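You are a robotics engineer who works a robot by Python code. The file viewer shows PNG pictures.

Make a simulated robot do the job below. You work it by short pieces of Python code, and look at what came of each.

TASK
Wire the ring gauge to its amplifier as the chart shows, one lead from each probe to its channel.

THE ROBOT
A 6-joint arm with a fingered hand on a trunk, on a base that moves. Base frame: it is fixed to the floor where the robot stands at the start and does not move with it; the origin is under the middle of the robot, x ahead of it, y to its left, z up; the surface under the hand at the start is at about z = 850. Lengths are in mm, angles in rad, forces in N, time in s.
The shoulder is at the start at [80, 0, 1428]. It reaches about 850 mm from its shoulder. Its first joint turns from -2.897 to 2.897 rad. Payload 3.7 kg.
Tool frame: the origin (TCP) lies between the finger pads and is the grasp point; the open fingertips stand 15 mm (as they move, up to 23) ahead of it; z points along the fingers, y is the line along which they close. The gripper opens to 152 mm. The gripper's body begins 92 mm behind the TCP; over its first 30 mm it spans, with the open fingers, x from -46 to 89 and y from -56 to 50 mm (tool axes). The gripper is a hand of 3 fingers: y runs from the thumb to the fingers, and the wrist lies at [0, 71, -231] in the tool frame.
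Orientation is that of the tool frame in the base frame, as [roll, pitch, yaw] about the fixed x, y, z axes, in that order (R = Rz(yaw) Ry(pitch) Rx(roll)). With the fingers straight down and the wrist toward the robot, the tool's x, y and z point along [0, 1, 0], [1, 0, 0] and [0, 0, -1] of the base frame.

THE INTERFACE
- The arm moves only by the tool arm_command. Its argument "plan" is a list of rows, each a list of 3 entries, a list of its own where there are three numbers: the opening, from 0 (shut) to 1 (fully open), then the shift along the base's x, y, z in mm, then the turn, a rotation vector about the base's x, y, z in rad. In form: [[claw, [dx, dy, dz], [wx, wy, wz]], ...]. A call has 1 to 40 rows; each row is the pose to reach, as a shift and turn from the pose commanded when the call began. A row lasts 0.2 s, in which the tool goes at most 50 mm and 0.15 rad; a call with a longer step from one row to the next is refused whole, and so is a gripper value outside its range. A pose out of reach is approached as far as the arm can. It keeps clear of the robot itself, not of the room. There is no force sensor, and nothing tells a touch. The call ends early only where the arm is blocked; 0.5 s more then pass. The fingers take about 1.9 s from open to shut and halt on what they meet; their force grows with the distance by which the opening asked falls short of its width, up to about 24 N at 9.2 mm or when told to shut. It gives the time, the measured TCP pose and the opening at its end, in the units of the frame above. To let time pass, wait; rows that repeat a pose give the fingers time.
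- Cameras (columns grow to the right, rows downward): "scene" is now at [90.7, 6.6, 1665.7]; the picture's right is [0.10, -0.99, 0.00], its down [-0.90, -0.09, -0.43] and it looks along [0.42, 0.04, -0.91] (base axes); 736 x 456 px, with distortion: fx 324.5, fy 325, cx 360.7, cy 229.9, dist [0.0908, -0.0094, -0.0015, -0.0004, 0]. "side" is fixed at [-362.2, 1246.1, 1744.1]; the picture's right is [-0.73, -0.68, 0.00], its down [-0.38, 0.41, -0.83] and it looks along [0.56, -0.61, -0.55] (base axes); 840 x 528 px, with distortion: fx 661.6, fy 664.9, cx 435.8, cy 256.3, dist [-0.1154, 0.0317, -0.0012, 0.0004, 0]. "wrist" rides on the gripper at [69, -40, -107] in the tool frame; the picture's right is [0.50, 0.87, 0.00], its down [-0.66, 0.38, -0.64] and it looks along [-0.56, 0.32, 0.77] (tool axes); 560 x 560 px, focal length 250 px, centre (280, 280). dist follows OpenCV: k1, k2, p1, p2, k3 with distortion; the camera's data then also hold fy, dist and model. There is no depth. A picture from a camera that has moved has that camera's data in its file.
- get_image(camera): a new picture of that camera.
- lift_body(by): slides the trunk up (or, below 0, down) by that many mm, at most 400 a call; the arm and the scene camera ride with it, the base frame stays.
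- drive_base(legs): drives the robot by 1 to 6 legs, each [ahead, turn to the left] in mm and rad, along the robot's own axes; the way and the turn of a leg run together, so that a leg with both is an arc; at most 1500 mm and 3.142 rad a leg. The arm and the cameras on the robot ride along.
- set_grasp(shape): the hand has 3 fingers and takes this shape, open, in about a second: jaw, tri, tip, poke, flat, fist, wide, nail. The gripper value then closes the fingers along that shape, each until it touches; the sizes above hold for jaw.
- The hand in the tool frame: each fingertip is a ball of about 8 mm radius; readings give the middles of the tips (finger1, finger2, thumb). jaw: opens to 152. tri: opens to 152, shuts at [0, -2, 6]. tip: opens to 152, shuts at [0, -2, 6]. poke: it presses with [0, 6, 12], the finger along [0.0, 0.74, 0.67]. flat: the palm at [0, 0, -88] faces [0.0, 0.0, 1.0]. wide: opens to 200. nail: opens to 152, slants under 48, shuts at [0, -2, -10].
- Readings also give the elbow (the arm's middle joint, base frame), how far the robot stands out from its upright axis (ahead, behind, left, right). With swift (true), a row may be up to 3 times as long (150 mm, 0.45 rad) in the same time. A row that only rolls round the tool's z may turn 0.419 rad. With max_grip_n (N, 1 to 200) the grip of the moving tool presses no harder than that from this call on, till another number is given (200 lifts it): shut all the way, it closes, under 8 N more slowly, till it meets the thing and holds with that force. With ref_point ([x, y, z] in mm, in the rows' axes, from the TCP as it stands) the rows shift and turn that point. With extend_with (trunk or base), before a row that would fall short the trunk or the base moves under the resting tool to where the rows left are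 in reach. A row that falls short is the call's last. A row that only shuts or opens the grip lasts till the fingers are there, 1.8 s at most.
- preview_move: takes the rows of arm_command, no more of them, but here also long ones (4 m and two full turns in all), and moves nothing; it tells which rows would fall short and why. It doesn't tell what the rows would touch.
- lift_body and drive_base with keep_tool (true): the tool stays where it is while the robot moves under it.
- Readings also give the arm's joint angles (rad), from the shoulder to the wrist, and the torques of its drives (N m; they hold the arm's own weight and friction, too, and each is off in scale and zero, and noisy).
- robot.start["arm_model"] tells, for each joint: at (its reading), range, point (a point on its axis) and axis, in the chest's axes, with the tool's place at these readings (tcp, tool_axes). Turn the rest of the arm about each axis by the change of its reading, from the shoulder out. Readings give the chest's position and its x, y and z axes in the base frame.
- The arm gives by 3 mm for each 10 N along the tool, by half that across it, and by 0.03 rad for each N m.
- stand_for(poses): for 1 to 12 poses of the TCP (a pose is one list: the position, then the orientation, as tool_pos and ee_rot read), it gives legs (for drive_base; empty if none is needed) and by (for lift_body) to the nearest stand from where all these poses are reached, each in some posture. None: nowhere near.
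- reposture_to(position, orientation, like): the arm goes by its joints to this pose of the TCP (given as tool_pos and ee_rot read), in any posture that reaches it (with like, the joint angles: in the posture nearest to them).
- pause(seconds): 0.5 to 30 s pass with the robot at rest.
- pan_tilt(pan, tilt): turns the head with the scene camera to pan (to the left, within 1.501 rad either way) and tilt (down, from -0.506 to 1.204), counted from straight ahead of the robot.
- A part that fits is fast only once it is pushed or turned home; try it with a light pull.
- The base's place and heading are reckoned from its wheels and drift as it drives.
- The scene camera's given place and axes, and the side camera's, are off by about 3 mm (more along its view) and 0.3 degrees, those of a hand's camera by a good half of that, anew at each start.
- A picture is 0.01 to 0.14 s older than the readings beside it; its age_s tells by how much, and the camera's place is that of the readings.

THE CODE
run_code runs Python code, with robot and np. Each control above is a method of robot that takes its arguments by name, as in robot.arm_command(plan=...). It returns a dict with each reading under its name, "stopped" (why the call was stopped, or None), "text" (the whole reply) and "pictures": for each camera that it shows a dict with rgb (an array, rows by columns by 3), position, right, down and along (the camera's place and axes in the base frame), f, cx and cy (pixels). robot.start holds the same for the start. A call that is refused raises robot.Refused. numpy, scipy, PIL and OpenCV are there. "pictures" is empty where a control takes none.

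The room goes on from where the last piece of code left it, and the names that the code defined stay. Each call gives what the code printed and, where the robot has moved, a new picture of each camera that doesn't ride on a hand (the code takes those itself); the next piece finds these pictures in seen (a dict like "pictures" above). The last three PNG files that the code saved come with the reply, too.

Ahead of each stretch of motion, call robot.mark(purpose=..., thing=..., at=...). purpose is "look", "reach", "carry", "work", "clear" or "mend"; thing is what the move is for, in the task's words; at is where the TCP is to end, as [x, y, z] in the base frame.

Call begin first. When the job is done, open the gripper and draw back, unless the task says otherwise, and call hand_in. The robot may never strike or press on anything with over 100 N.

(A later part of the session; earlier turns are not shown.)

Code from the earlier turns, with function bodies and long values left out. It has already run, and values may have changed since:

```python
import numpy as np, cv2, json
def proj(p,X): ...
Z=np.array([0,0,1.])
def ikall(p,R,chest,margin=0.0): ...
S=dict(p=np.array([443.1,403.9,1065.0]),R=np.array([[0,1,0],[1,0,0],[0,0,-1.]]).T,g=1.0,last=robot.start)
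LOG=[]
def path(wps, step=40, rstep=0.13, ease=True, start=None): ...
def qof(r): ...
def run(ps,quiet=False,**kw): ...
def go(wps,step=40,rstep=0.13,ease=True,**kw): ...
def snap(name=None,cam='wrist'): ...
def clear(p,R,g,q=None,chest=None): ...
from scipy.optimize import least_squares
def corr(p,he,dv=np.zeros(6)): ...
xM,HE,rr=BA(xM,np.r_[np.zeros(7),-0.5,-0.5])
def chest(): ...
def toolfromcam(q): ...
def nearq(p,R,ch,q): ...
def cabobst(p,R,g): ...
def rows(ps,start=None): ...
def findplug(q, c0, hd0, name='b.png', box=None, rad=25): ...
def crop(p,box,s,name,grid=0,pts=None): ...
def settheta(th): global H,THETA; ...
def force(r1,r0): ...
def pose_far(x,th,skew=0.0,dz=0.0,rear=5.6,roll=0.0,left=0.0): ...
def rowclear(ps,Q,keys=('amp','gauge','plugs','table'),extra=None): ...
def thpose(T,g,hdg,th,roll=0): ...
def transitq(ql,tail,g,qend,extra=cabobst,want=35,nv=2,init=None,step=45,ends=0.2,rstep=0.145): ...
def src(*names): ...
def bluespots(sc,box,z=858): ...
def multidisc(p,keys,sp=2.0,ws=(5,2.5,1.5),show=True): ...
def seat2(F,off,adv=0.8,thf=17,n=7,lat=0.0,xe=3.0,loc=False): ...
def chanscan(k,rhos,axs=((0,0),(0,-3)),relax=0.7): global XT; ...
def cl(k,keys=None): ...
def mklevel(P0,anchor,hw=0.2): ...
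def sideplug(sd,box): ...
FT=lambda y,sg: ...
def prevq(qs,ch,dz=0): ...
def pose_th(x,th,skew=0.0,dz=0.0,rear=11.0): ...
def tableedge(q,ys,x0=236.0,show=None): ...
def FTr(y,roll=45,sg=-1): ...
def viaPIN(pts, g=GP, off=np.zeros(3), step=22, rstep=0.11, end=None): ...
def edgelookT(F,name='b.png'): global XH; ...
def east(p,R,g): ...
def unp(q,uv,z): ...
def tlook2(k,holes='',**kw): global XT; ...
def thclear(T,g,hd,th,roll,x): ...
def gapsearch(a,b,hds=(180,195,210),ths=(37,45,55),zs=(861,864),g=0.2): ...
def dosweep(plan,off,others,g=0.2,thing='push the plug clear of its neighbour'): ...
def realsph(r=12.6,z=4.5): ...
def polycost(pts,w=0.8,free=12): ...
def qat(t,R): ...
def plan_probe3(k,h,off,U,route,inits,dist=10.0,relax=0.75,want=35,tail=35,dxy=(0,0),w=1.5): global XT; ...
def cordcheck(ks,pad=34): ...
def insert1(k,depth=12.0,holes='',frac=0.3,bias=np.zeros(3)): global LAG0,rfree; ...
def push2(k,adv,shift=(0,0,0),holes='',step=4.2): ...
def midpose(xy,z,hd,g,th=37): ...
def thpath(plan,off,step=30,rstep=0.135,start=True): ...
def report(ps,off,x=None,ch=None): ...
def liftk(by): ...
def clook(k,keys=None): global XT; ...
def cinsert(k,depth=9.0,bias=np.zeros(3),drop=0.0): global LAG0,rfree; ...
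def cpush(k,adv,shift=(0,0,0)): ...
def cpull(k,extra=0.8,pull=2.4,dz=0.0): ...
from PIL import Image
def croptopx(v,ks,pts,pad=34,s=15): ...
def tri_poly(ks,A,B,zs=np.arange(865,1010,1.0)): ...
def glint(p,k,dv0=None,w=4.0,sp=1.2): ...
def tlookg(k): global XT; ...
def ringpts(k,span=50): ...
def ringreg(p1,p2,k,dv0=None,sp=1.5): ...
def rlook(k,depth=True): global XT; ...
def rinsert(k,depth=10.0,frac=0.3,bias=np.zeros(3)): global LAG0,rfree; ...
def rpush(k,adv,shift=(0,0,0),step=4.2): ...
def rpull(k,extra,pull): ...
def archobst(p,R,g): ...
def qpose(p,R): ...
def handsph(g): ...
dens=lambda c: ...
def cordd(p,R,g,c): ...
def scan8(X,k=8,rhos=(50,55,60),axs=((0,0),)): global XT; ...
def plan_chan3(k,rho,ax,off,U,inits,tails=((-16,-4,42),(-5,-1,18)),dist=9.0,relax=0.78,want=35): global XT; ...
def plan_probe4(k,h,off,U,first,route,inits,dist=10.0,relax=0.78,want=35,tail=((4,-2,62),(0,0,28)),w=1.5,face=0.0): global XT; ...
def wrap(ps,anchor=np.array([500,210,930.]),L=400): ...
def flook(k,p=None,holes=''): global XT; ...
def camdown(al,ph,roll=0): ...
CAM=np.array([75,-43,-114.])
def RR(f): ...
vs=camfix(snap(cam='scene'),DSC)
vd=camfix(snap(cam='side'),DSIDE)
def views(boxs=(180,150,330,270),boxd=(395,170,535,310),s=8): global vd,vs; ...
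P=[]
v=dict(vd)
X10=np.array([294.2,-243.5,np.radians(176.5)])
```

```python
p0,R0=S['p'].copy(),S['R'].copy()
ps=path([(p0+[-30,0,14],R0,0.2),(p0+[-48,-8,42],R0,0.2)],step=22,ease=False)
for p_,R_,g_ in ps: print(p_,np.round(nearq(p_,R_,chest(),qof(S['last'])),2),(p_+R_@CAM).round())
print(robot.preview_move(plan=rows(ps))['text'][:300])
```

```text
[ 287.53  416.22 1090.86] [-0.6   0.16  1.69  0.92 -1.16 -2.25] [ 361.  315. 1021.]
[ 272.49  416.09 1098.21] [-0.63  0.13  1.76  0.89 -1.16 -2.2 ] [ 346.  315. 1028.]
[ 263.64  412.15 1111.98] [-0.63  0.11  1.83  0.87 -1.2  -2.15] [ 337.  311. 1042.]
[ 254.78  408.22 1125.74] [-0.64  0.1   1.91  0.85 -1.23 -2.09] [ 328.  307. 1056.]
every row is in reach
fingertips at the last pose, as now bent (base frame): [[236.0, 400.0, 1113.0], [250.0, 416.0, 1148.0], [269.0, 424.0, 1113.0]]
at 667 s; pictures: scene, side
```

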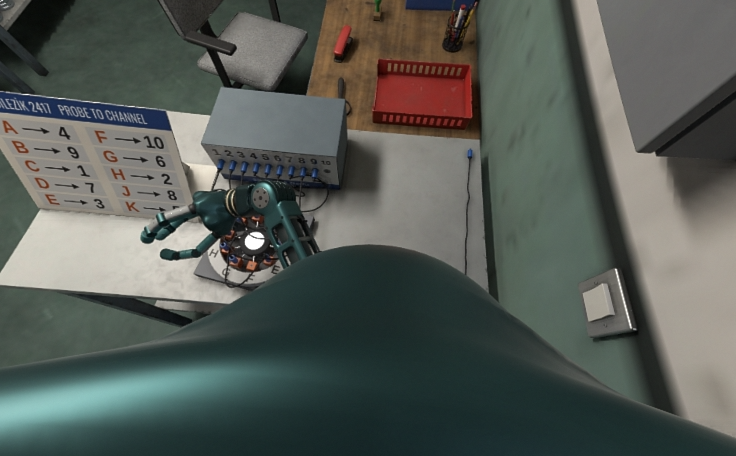

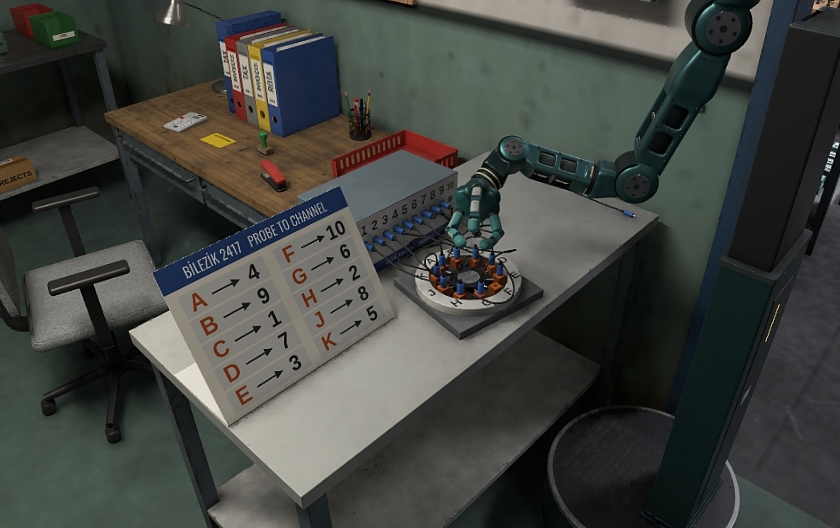

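```python
robot.mark(purpose='clear',thing='cord of lead J–8',at=ps[-1][0].tolist())
r=run(ps)
views()
```

```text
t 668.4 tcp [ 253.7  407.8 1125.8] err [-1.08 -0.42  0.06] rot mrad [ 0.88 -4.24 -1.73] gap 29.2 q [-0.64  0.1   1.91  0.85 -1.23 -2.09] chest 1450.6 stopped None
at 669 s; pictures: scene, side, a.png, b.png
```

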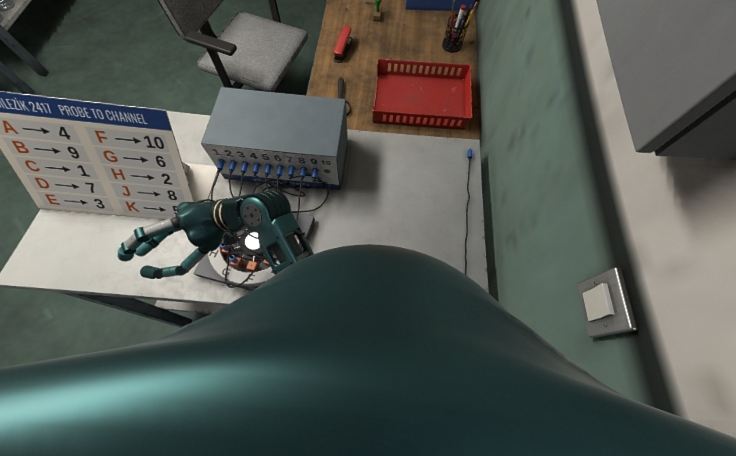

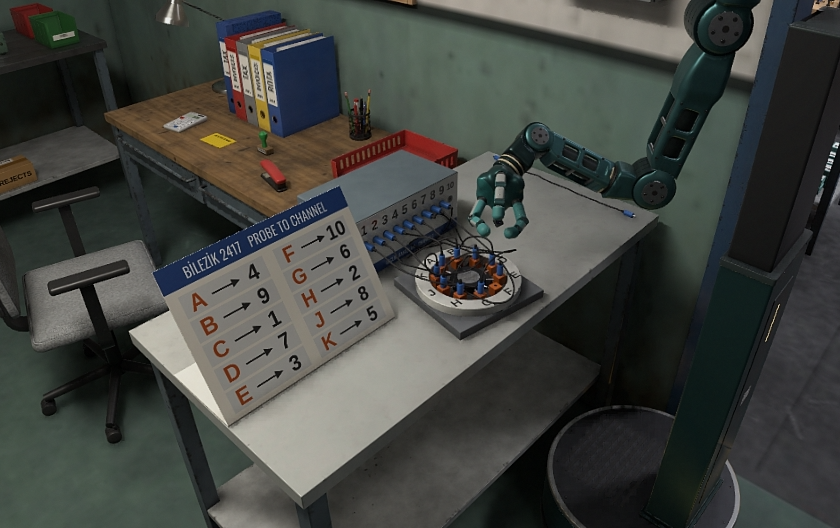

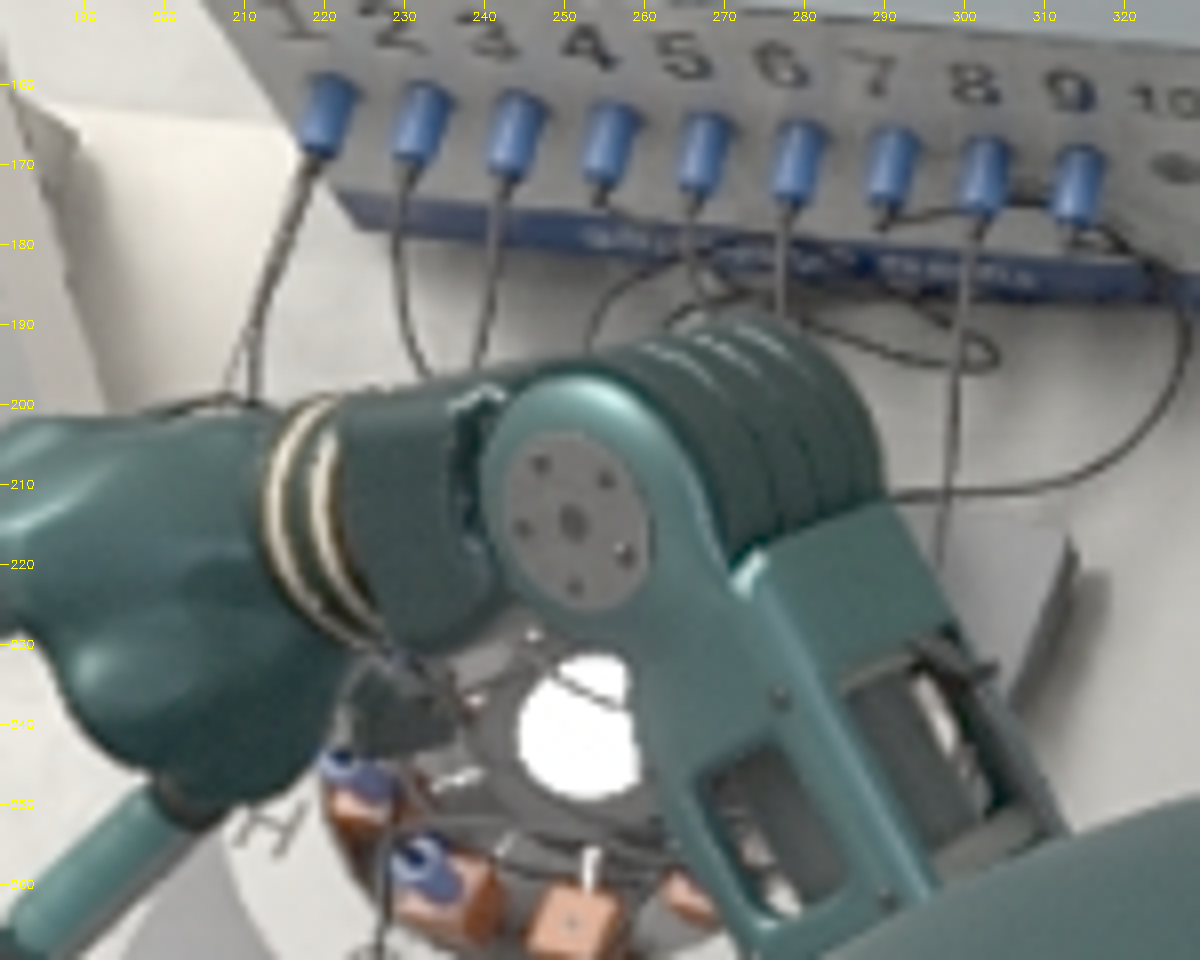

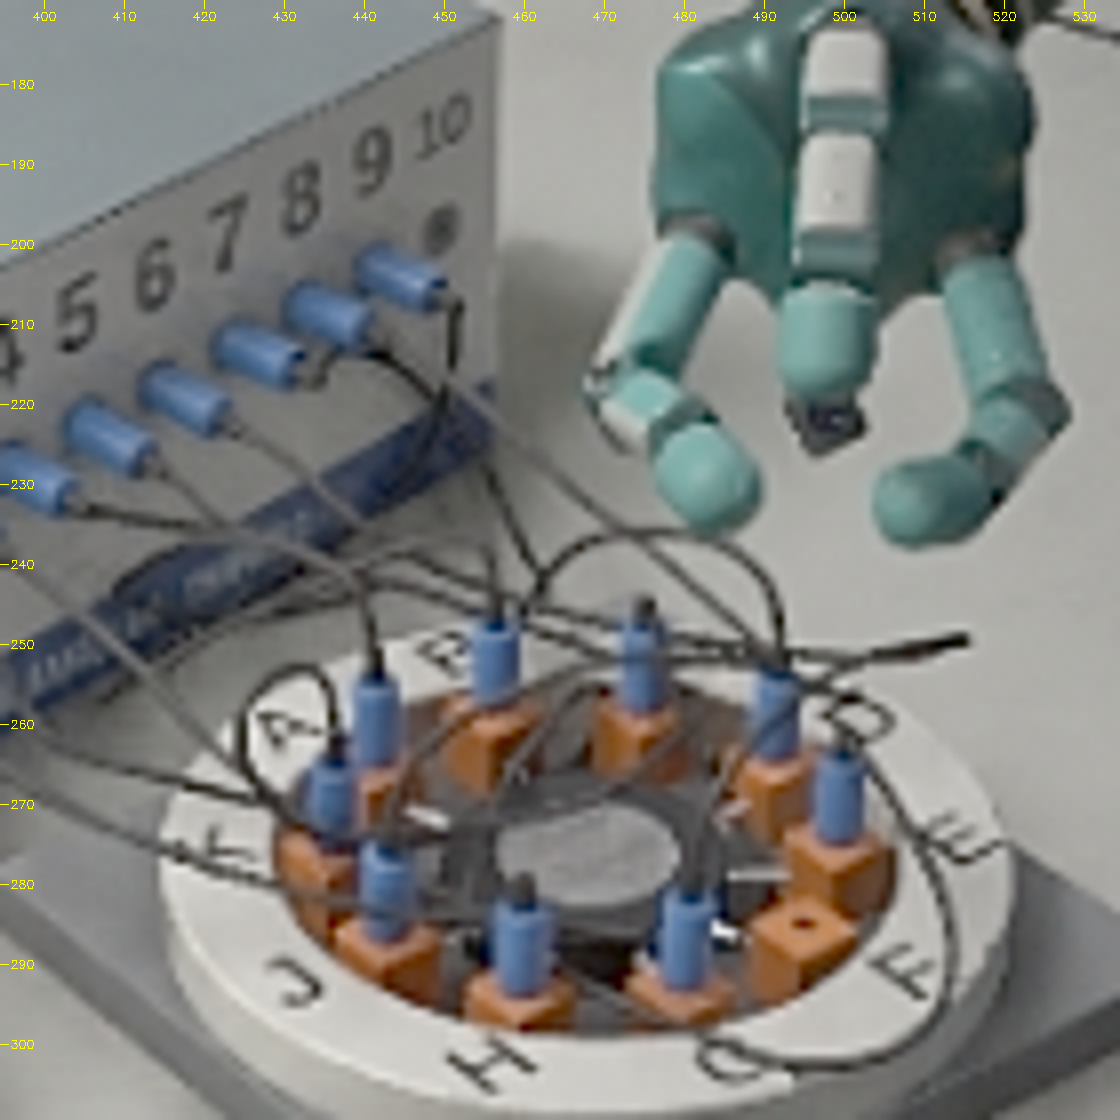

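```python
Image.fromarray(snap()['rgb']).save('c.png')
print(X10)
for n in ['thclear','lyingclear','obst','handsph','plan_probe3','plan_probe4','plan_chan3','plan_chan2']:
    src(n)
```

```text
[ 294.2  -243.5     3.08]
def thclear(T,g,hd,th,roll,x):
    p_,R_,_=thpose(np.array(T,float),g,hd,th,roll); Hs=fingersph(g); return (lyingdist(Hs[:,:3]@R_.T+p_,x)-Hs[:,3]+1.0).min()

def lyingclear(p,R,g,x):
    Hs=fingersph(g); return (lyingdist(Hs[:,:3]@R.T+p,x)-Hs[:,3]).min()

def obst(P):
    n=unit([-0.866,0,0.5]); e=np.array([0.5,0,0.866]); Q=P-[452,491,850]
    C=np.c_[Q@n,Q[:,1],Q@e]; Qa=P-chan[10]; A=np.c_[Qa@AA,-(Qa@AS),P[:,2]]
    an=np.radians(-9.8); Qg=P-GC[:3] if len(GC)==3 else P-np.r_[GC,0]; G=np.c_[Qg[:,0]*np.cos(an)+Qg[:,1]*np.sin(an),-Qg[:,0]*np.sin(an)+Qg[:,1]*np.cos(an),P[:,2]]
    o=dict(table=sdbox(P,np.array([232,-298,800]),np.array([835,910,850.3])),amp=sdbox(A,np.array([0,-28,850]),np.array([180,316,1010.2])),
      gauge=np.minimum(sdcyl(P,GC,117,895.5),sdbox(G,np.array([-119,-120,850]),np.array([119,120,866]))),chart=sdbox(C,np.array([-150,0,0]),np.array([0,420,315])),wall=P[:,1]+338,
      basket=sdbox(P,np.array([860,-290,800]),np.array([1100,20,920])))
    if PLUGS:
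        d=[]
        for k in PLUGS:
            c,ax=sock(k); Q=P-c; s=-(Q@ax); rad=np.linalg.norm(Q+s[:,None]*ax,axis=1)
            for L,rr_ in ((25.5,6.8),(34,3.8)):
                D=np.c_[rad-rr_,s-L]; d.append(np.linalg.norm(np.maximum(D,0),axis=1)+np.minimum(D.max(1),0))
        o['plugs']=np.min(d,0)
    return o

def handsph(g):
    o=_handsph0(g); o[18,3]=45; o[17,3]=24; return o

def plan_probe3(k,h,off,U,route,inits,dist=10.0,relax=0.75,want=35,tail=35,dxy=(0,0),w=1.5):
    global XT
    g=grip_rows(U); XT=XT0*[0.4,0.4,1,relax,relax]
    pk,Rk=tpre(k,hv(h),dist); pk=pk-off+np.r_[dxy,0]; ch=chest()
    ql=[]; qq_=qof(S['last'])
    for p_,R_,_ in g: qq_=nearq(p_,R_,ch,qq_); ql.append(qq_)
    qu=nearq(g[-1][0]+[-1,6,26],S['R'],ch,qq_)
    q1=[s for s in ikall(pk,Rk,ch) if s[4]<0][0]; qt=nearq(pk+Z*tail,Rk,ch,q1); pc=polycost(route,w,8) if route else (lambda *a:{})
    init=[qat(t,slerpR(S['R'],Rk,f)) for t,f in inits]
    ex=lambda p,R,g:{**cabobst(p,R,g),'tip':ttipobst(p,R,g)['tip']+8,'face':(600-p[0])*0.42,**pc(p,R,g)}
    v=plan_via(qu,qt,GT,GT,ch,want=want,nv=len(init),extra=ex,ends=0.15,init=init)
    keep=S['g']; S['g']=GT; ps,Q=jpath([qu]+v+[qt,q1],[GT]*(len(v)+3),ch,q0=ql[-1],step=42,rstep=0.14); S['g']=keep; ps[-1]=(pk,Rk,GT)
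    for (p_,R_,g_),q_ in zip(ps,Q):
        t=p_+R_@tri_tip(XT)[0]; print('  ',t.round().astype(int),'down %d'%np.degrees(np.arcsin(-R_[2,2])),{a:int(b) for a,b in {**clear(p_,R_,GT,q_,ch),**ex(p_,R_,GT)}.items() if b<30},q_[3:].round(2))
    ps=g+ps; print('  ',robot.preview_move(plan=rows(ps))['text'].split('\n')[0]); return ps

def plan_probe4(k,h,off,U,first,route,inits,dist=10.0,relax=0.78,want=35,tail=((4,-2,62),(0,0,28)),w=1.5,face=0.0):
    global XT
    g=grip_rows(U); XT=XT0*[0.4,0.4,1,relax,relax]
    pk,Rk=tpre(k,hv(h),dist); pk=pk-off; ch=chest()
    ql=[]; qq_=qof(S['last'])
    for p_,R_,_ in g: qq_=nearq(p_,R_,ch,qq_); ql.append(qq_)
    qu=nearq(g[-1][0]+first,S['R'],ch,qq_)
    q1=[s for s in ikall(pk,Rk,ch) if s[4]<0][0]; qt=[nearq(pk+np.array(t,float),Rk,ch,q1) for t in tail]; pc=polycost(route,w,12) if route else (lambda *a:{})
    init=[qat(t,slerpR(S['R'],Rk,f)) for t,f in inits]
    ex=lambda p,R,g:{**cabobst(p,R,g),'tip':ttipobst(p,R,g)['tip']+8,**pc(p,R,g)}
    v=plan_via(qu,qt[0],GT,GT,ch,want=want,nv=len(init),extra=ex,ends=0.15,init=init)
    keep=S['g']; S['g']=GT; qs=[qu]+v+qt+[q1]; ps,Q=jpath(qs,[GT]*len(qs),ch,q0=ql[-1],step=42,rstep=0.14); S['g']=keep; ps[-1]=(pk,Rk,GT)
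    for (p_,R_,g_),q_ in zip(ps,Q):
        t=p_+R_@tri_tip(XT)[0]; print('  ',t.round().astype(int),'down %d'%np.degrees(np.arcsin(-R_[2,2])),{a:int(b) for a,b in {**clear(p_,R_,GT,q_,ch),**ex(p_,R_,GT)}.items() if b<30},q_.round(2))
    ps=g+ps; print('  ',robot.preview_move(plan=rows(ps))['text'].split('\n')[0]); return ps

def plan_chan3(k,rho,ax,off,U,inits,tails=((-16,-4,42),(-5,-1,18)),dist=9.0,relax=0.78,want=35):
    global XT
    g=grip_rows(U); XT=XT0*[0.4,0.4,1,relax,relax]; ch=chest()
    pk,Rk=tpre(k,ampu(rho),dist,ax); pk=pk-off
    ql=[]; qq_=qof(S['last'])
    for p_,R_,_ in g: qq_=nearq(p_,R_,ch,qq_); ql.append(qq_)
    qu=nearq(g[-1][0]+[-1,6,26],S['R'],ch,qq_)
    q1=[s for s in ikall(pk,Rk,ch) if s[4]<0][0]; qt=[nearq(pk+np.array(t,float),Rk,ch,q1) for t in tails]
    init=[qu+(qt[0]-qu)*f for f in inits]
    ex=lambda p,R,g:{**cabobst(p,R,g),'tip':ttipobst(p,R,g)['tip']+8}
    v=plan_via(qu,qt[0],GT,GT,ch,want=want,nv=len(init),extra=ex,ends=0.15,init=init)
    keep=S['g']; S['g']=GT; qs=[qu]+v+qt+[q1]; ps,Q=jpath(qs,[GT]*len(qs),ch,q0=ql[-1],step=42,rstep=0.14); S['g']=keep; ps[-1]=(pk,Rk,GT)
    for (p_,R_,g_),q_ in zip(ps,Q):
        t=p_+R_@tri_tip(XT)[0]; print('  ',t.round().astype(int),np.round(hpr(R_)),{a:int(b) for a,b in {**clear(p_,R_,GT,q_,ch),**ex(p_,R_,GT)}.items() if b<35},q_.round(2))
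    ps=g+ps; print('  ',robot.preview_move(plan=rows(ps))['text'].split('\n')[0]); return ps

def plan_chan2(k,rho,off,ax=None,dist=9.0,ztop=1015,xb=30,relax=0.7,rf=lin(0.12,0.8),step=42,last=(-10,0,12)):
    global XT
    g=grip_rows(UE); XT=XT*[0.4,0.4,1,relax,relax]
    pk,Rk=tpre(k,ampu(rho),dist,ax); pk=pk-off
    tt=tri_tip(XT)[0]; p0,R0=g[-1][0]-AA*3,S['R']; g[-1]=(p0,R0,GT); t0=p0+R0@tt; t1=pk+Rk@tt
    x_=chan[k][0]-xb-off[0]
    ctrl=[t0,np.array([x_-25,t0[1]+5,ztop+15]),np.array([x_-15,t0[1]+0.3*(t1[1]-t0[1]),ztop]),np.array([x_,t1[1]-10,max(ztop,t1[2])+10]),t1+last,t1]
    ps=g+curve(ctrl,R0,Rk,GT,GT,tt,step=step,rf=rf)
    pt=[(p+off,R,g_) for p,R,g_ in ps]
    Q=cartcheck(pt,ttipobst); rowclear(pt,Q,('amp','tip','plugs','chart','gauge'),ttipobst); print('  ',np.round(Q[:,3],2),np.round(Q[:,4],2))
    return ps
at 669 s; pictures: c.png
```

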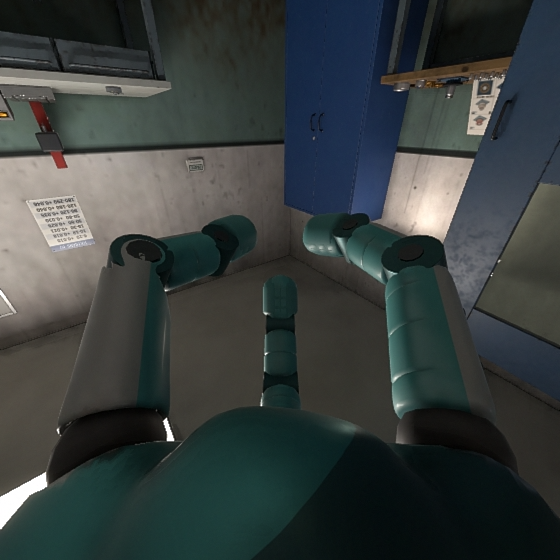

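```python
ch=chest()
for th in (37,41,44):
    settheta(th)
    for sk in (0,2,5,8):
        pg,Rg=pose_far(X10,th,sk,0,9.7); s=[q for q in ikall(pg,Rg,ch) if q[4]<0]
        if s:
            q=s[0]; c=clear(pg,Rg,0.2,q,ch); c2=clear(pg,Rg,0.2)
            print(th,sk,'wall',round(c['wall'],1),round(c2['wall'],1),np.round(q,2))
        else: print(th,sk,None)
settheta(37)
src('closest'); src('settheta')
```

```text
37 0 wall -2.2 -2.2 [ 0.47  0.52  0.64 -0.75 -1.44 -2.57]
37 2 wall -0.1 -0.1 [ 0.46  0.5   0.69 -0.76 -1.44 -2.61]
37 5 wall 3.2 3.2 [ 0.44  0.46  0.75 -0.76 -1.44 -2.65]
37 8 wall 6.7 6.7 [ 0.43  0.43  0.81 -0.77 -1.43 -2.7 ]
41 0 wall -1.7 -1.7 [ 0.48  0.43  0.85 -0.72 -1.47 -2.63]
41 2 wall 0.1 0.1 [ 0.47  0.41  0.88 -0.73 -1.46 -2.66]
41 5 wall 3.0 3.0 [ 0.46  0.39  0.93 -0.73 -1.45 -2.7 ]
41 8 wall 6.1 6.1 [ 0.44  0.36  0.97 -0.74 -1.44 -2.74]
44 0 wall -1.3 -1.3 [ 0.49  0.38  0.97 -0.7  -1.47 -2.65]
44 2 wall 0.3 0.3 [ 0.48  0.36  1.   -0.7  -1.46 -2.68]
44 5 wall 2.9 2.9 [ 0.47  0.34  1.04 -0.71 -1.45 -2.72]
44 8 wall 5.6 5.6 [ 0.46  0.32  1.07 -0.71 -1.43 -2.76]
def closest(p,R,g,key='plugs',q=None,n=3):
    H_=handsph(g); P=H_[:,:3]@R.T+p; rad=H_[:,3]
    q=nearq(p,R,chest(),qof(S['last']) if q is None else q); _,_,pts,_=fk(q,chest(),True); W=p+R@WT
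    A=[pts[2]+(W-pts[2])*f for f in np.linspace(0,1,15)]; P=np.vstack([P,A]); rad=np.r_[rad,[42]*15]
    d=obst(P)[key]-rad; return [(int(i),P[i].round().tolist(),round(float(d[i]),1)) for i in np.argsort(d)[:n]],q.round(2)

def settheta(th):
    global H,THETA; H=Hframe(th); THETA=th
at 669 s; pictures: none, as the robot has not moved
```

```python
pe,Re,_=thpose(np.array([298,-258,888.]),0.2,188,44,0)
qe=[q for q in ikall(pe,Re,ch) if q[4]<0][0]; print(pe,qe,clear(pe,Re,0.2,qe,ch))
def ex10(p,R,g):
    d=cabobst(p,R,g); d['cab']-=25; return d
ps,Q=transitq([],[(pe+[3,30,30],Re),(pe,Re)],0.2,qe,extra=ex10)
rowclear(ps,Q,('wall','gauge','table','cab','amp'),ex10)
for (p_,R_,g_),q_ in zip(ps,Q): print(p_.round(),(p_+R_@CAM).round(),q_.round(2))
```

```text
[ 289.62 -236.7   900.72] [ 0.43  0.24  1.31 -0.7  -1.53 -2.89] {'table': np.float64(27.200000000000045), 'amp': np.float64(293.53587256181237), 'gauge': np.float64(327.938478827069), 'chart': np.float64(603.9820236055244), 'wall': np.float64(16.498789329878377), 'basket': np.float64(427.40737628357243), 'plugs': np.float64(344.92647362547683)}
rows 18 min clearance {'table': (27, 17), 'wall': (16, 17), 'cab': (36, 6)}
  path (260, 385, 1123) (280, 305, 1102) (297, 226, 1075) (315, 147, 1047) (325, 70, 1012) (327, -6, 983) (321, -79, 961) (307, -151, 949) (290, -223, 914)
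  q range [-0.59 -0.02  1.31 -0.71 -1.95 -2.91] [ 0.43  0.24  2.3   0.82 -1.31 -2.11]
   every row is in reach
   wall [99, 99, 99, 99, 99, 99, 99, 99, 99, 99, 99, 99, 99, 99, 91, 61, 29, 16]
   gauge [99, 99, 99, 99, 99, 99, 99, 99, 99, 99, 99, 99, 99, 99, 99, 99, 99, 99]
   table [99, 99, 99, 99, 99, 99, 99, 99, 99, 99, 99, 94, 85, 79, 74, 66, 41, 27]
   cab [58, 63, 67, 70, 65, 50, 35, 38, 50, 76, 99, 99, 99, 99, 99, 99, 99, 99]
   amp [99, 99, 99, 99, 99, 99, 99, 99, 99, 99, 99, 99, 99, 99, 99, 99, 99, 99]
[ 261.  385. 1123.] [ 336.  280. 1061.] [-0.59  0.08  1.97  0.82 -1.31 -2.11]
[ 271.  345. 1114.] [ 346.  233. 1067.] [-0.49  0.05  2.07  0.76 -1.44 -2.14]
[ 281.  305. 1102.] [ 354.  186. 1070.] [-0.4   0.02  2.15  0.7  -1.56 -2.18]
[ 289.  266. 1089.] [ 358.  141. 1073.] [-0.32  0.    2.22  0.63 -1.67 -2.23]
[ 298.  226. 1075.] [ 360.   97. 1075.] [-0.24 -0.01  2.26  0.55 -1.76 -2.28]
[ 306.  187. 1062.] [ 361.   55. 1076.] [-0.16 -0.02  2.29  0.47 -1.84 -2.34]
[ 316.  148. 1047.] [ 362.   16. 1076.] [-0.08 -0.02  2.3   0.37 -1.88 -2.41]
[ 323.  109. 1030.] [ 365.  -20. 1073.] [-0.02 -0.01  2.27  0.27 -1.92 -2.5 ]
[ 326.   70. 1013.] [ 367.  -55. 1069.] [ 0.03  0.    2.22  0.16 -1.94 -2.59]
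[327.  31. 997.] [ 366.  -89. 1065.] [ 0.08  0.02  2.16  0.04 -1.95 -2.67]
[327.  -7. 983.] [ 363. -121. 1062.] [ 0.12  0.04  2.09 -0.08 -1.94 -2.72]
[326. -43. 971.] [ 361. -150. 1060.] [ 0.16  0.06  2.01 -0.21 -1.92 -2.77]
[322. -79. 962.] [ 358. -177. 1060.] [ 0.19  0.08  1.92 -0.34 -1.89 -2.81]
[ 315. -115.  955.] [ 356. -203. 1060.] [ 0.23  0.11  1.83 -0.46 -1.86 -2.85]
[ 307. -152.  949.] [ 355. -229. 1060.] [ 0.26  0.14  1.71 -0.58 -1.8  -2.88]
[ 297. -191.  940.] [ 355. -259. 1052.] [ 0.32  0.18  1.56 -0.69 -1.73 -2.91]
[ 290. -224.  915.] [ 353. -290. 1025.] [ 0.4   0.22  1.38 -0.71 -1.6  -2.9 ]
[ 290. -237.  901.] [ 351. -304. 1011.] [ 0.43  0.24  1.31 -0.7  -1.53 -2.89]
at 669 s; pictures: scene, side
```

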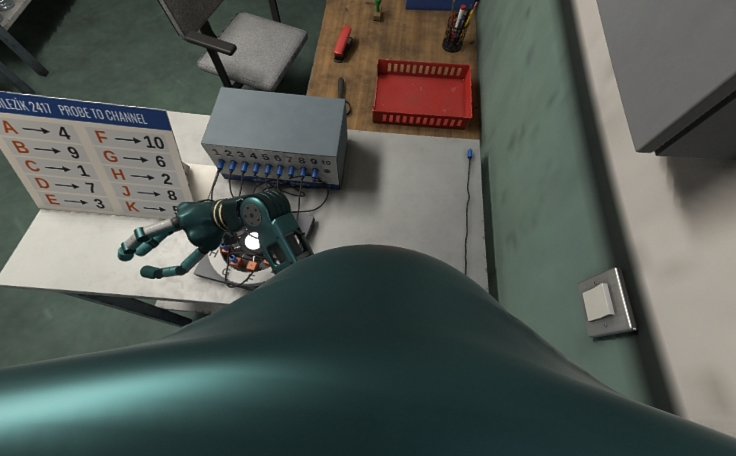

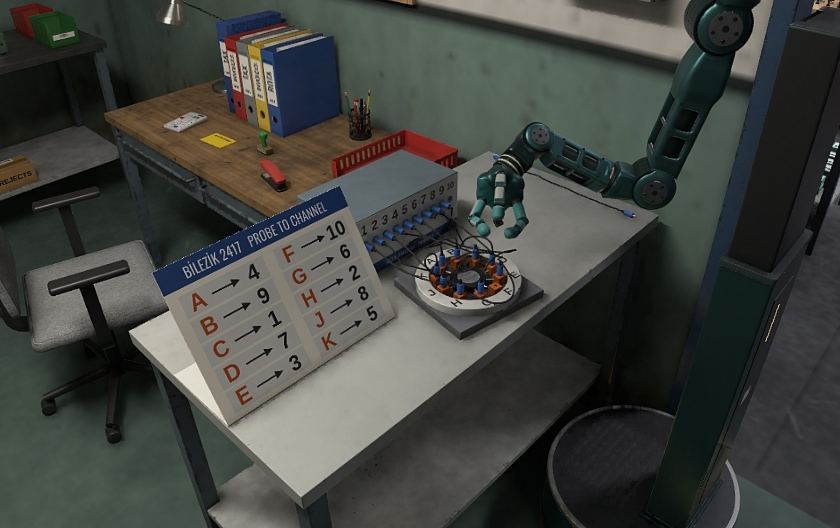

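```python
pe,Re,_=thpose(np.array([298,-249,893.]),0.2,188,44,0)
qe=[q for q in ikall(pe,Re,ch) if q[4]<0][0]
ps,Q=transitq([],[(pe+[5,32,26],Re),(pe,Re)],0.2,qe,extra=ex10)
rowclear(ps,Q,('wall','table','cab'),ex10)
robot.mark(purpose='reach',thing='plug of the lead F–10',at=pe.tolist())
r=run(ps)
q=snap('a.png'); print(q['position'])
XP=findplug(q,X10[:2],X10[2])
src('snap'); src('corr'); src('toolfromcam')
```

```text
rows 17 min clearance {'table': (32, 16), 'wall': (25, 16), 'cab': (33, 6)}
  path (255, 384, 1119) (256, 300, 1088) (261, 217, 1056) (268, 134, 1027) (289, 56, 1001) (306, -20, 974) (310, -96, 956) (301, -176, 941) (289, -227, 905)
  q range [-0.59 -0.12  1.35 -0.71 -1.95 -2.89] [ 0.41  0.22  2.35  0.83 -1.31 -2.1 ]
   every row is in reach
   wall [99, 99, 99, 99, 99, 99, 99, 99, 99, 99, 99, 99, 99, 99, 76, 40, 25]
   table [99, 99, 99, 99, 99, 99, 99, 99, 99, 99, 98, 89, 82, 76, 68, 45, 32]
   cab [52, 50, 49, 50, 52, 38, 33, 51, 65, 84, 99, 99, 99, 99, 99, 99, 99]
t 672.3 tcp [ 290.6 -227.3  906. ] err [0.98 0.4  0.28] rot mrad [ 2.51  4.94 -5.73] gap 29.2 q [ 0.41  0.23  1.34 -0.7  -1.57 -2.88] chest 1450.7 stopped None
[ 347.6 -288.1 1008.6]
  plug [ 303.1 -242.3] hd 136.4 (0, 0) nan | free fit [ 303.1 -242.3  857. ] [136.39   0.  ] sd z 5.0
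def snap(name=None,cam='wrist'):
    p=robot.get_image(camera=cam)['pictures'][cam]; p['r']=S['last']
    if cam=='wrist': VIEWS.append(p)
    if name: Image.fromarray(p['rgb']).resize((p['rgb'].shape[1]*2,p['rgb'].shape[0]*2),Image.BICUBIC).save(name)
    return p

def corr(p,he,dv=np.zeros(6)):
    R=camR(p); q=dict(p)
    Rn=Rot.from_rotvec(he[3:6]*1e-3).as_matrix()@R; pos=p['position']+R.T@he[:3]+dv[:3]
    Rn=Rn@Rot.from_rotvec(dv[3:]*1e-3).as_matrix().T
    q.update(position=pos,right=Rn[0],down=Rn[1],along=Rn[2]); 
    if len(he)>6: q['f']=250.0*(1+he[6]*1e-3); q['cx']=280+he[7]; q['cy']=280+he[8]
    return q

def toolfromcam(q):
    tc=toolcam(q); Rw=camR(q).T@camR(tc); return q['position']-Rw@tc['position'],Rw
at 672 s; pictures: scene, side, a.png, b.png
```

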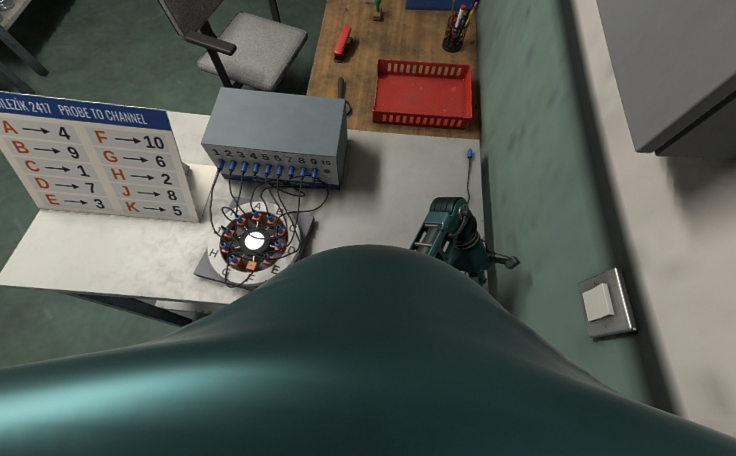

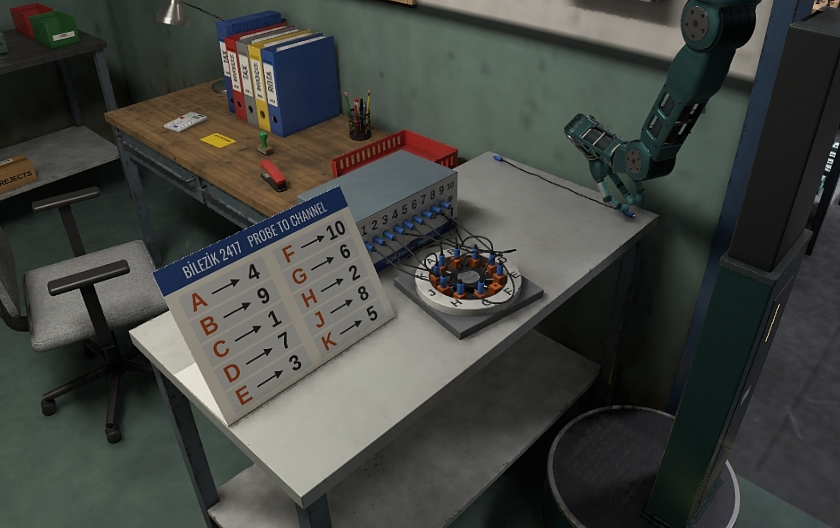

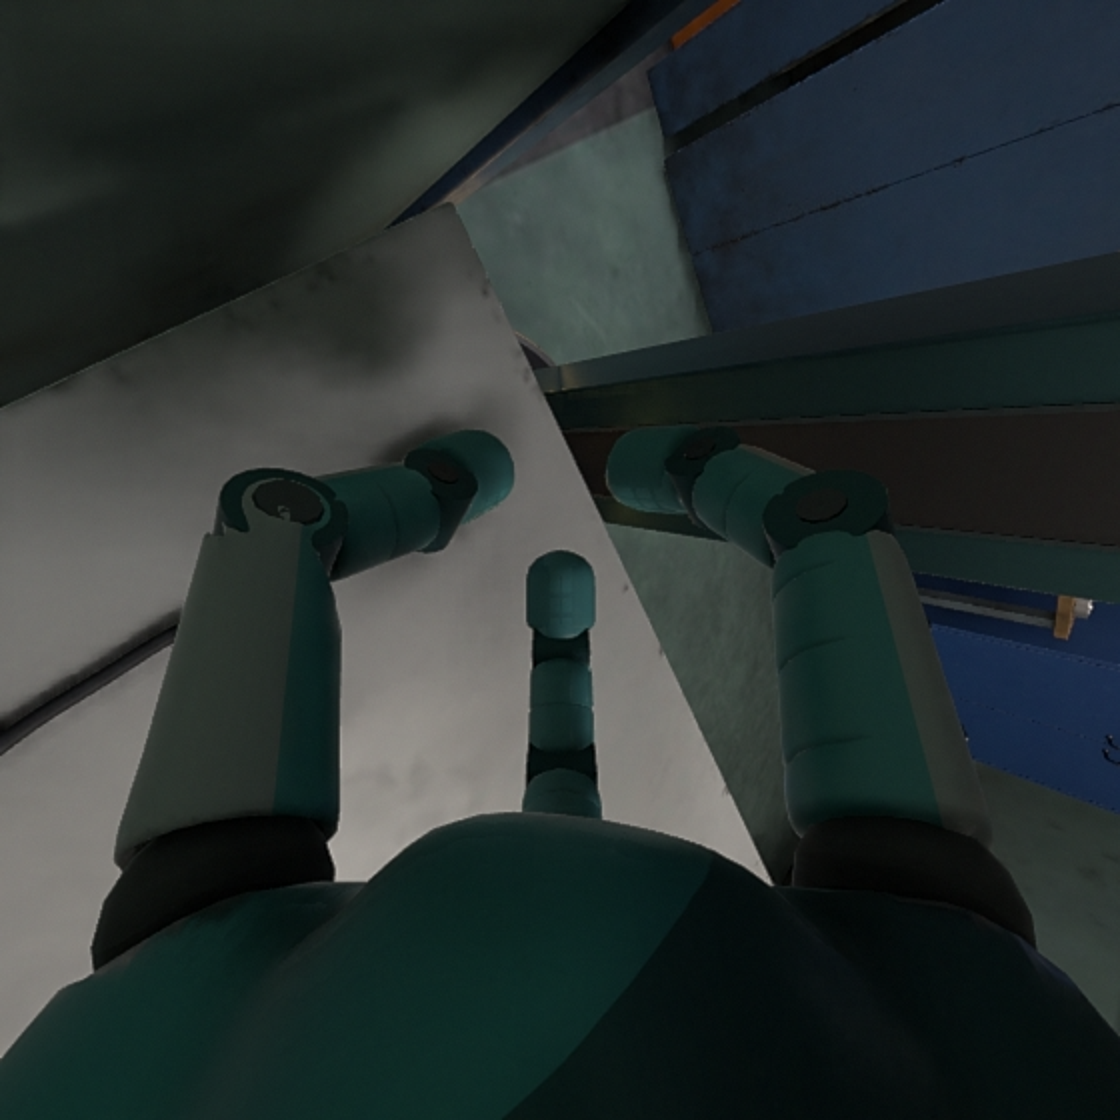

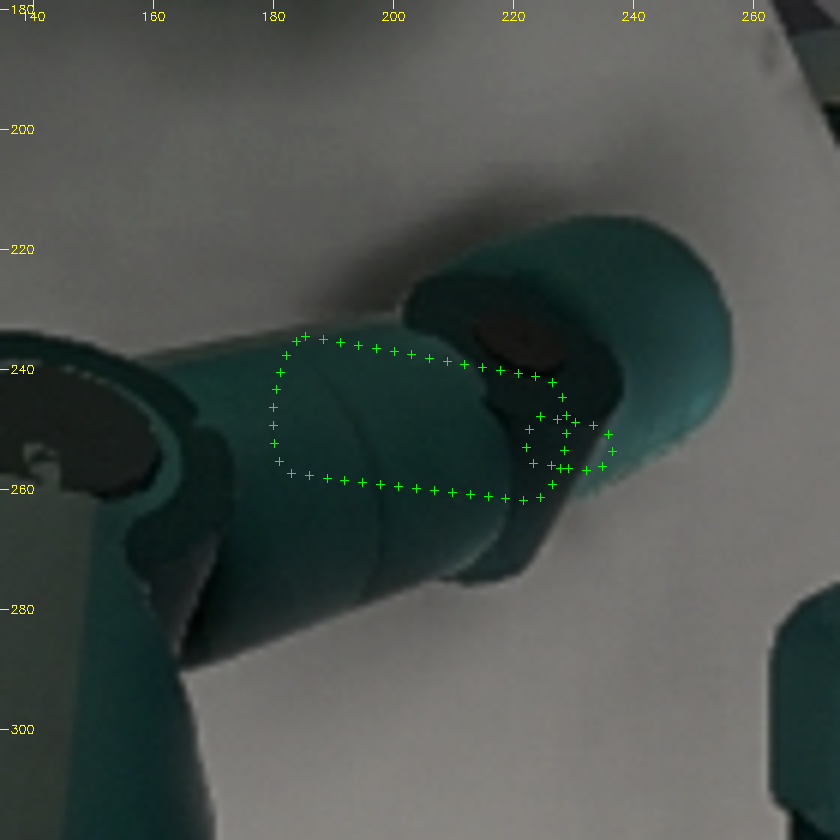

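```python
q=corr(snap(),HE); off=0.5*(toolfromcam(q)[0]+np.array(S['last']['tool_pos']))-S['p']; print(off)
T=np.array([298,-262.5,876.]); p1,R1,_=thpose(T,0.2,190,44,0); s=[q_ for q_ in ikall(p1,R1,ch) if q_[4]<0]; print(s,clear(p1,R1,0.2)['wall'],thclear(T,0.2,190,44,0,X10))
r=go([(p1-off,R1,0.2)],step=12,ease=False)
q=corr(snap('a.png'),HE); XP=findplug(q,X10[:2],X10[2],rad=12); print(force(r,LOG[-2]))
```

```text
[0.19 1.2  0.28]
[array([ 0.43,  0.23,  1.27, -0.7 , -1.47, -2.89])] 13.88813442560081 10.381630957693655
t 673.2 tcp [ 288.5 -241.1  889. ] err [-0.19  1.6   0.57] rot mrad [ 3.87  0.65 -7.76] gap 29.2 q [ 0.44  0.24  1.27 -0.7  -1.48 -2.89] chest 1450.6 stopped None
  plug [ 294.61 -241.99] hd 176.2 (51, 18) 0.137 | free fit [ 295.02 -242.38  857.8 ] [174.74  -3.55] sd z 1.8
[1.03 1.3  0.75]
at 673 s; pictures: scene, side, a.png, b.png
```

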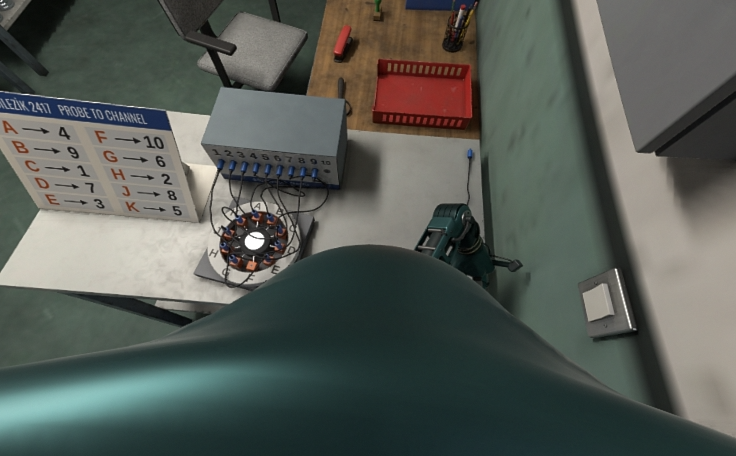

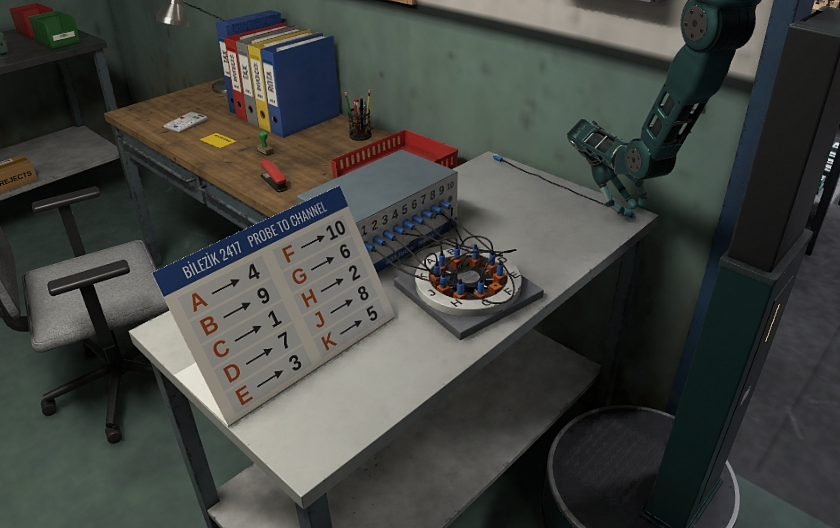

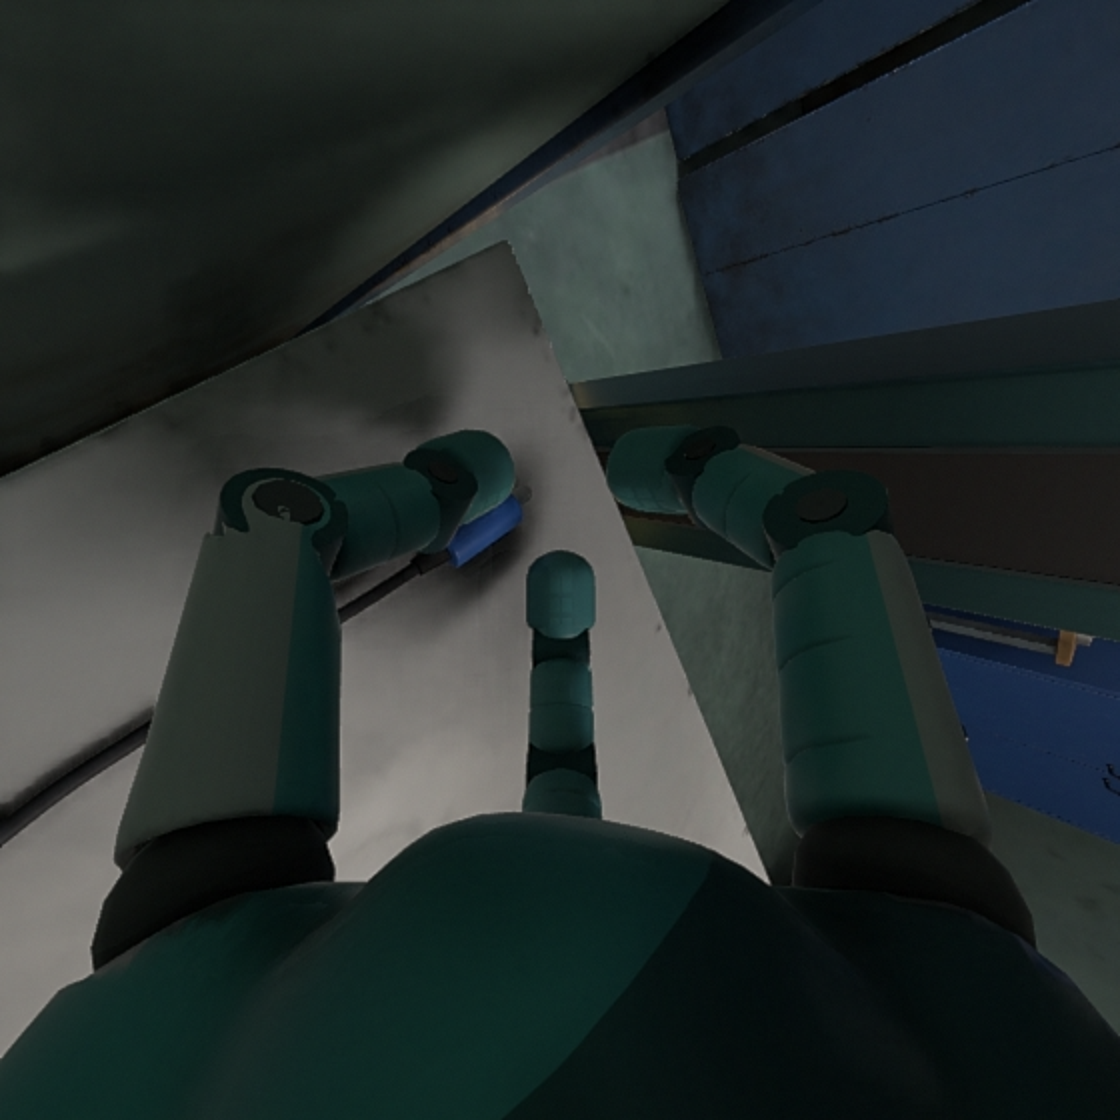

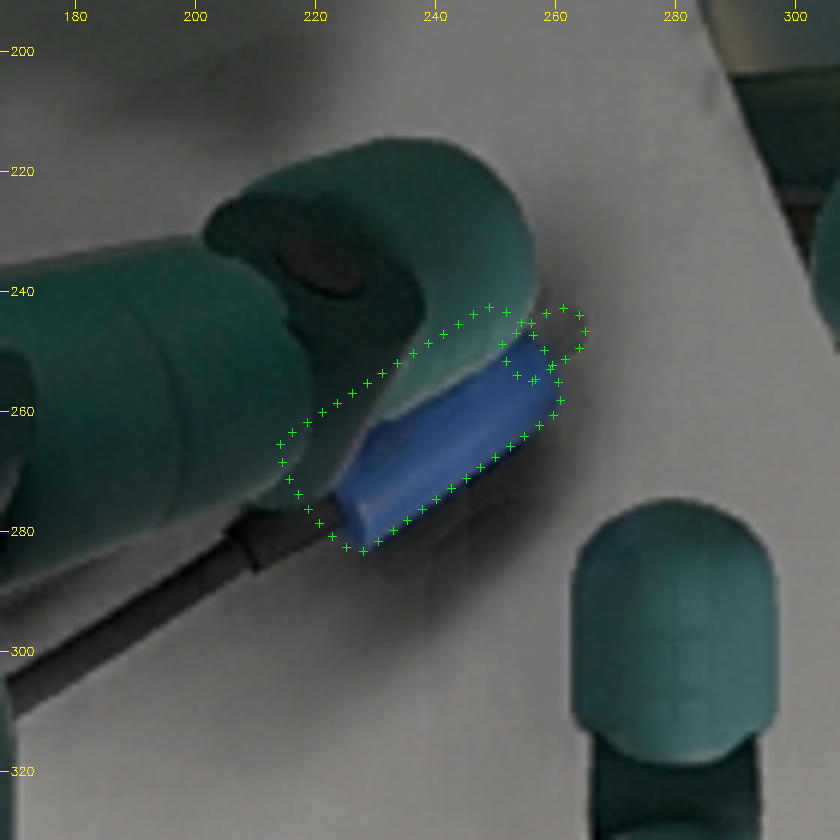

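```python
off=0.5*(toolfromcam(q)[0]+np.array(S['last']['tool_pos']))-S['p']; print(off)
plan=[((299,-261.5,867),190,44),((299.5,-260,862.3),190,44),((300,-252,862),187,42.5),((300,-242,862),183,40.5),((300,-232,862),179.5,38.5),((300,-222,862),176,37),((300,-225.5,862.5),176,37)]
ps=dosweep(plan,off,[XP],thing='push the plug clear of the wall')
print([round(clear(p_+off,R_,g_)['wall']) for p_,R_,g_ in ps])
r=run(ps)
q=corr(snap(),HE); XP=findplug(q,np.array([295,-207.]),np.radians(173),rad=12)
```

```text
[-0.54  2.04  0.82]
(299, -261.5, 867) [np.float64(5.3)] 6.2 [-0.71 -1.44 -2.86]
(299.5, -260, 862.3) [np.float64(2.1)] 1.5 [-0.71 -1.43 -2.84]
(300, -252, 862) [np.float64(-5.5)] 1.2 [-0.72 -1.47 -2.78]
(300, -242, 862) [np.float64(-11.3)] 1.2 [-0.73 -1.51 -2.71]
(300, -232, 862) [np.float64(-6.7)] 1.2 [-0.73 -1.55 -2.64]
(300, -222, 862) [np.float64(-1.0)] 1.2 [-0.72 -1.58 -2.57]
(300, -225.5, 862.5) [np.float64(-3.4)] 1.7 [-0.72 -1.57 -2.57]
[15, 16, 22, 28, 35, 41, 38]
t 674.9 tcp [ 299.9 -204.3  874.7] err [ 1.54  0.77 -0.25] rot mrad [ 3.3  -0.83 -1.16] gap 29.2 q [ 0.38  0.45  0.8  -0.72 -1.56 -2.57] chest 1450.6 stopped None
  plug [ 299.55 -208.98] hd 163.2 (67, 30) 0.162 | free fit [ 299.91 -209.53  857.89] [162.  -3.] sd z 0.8
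at 675 s; pictures: scene, side, b.png
```

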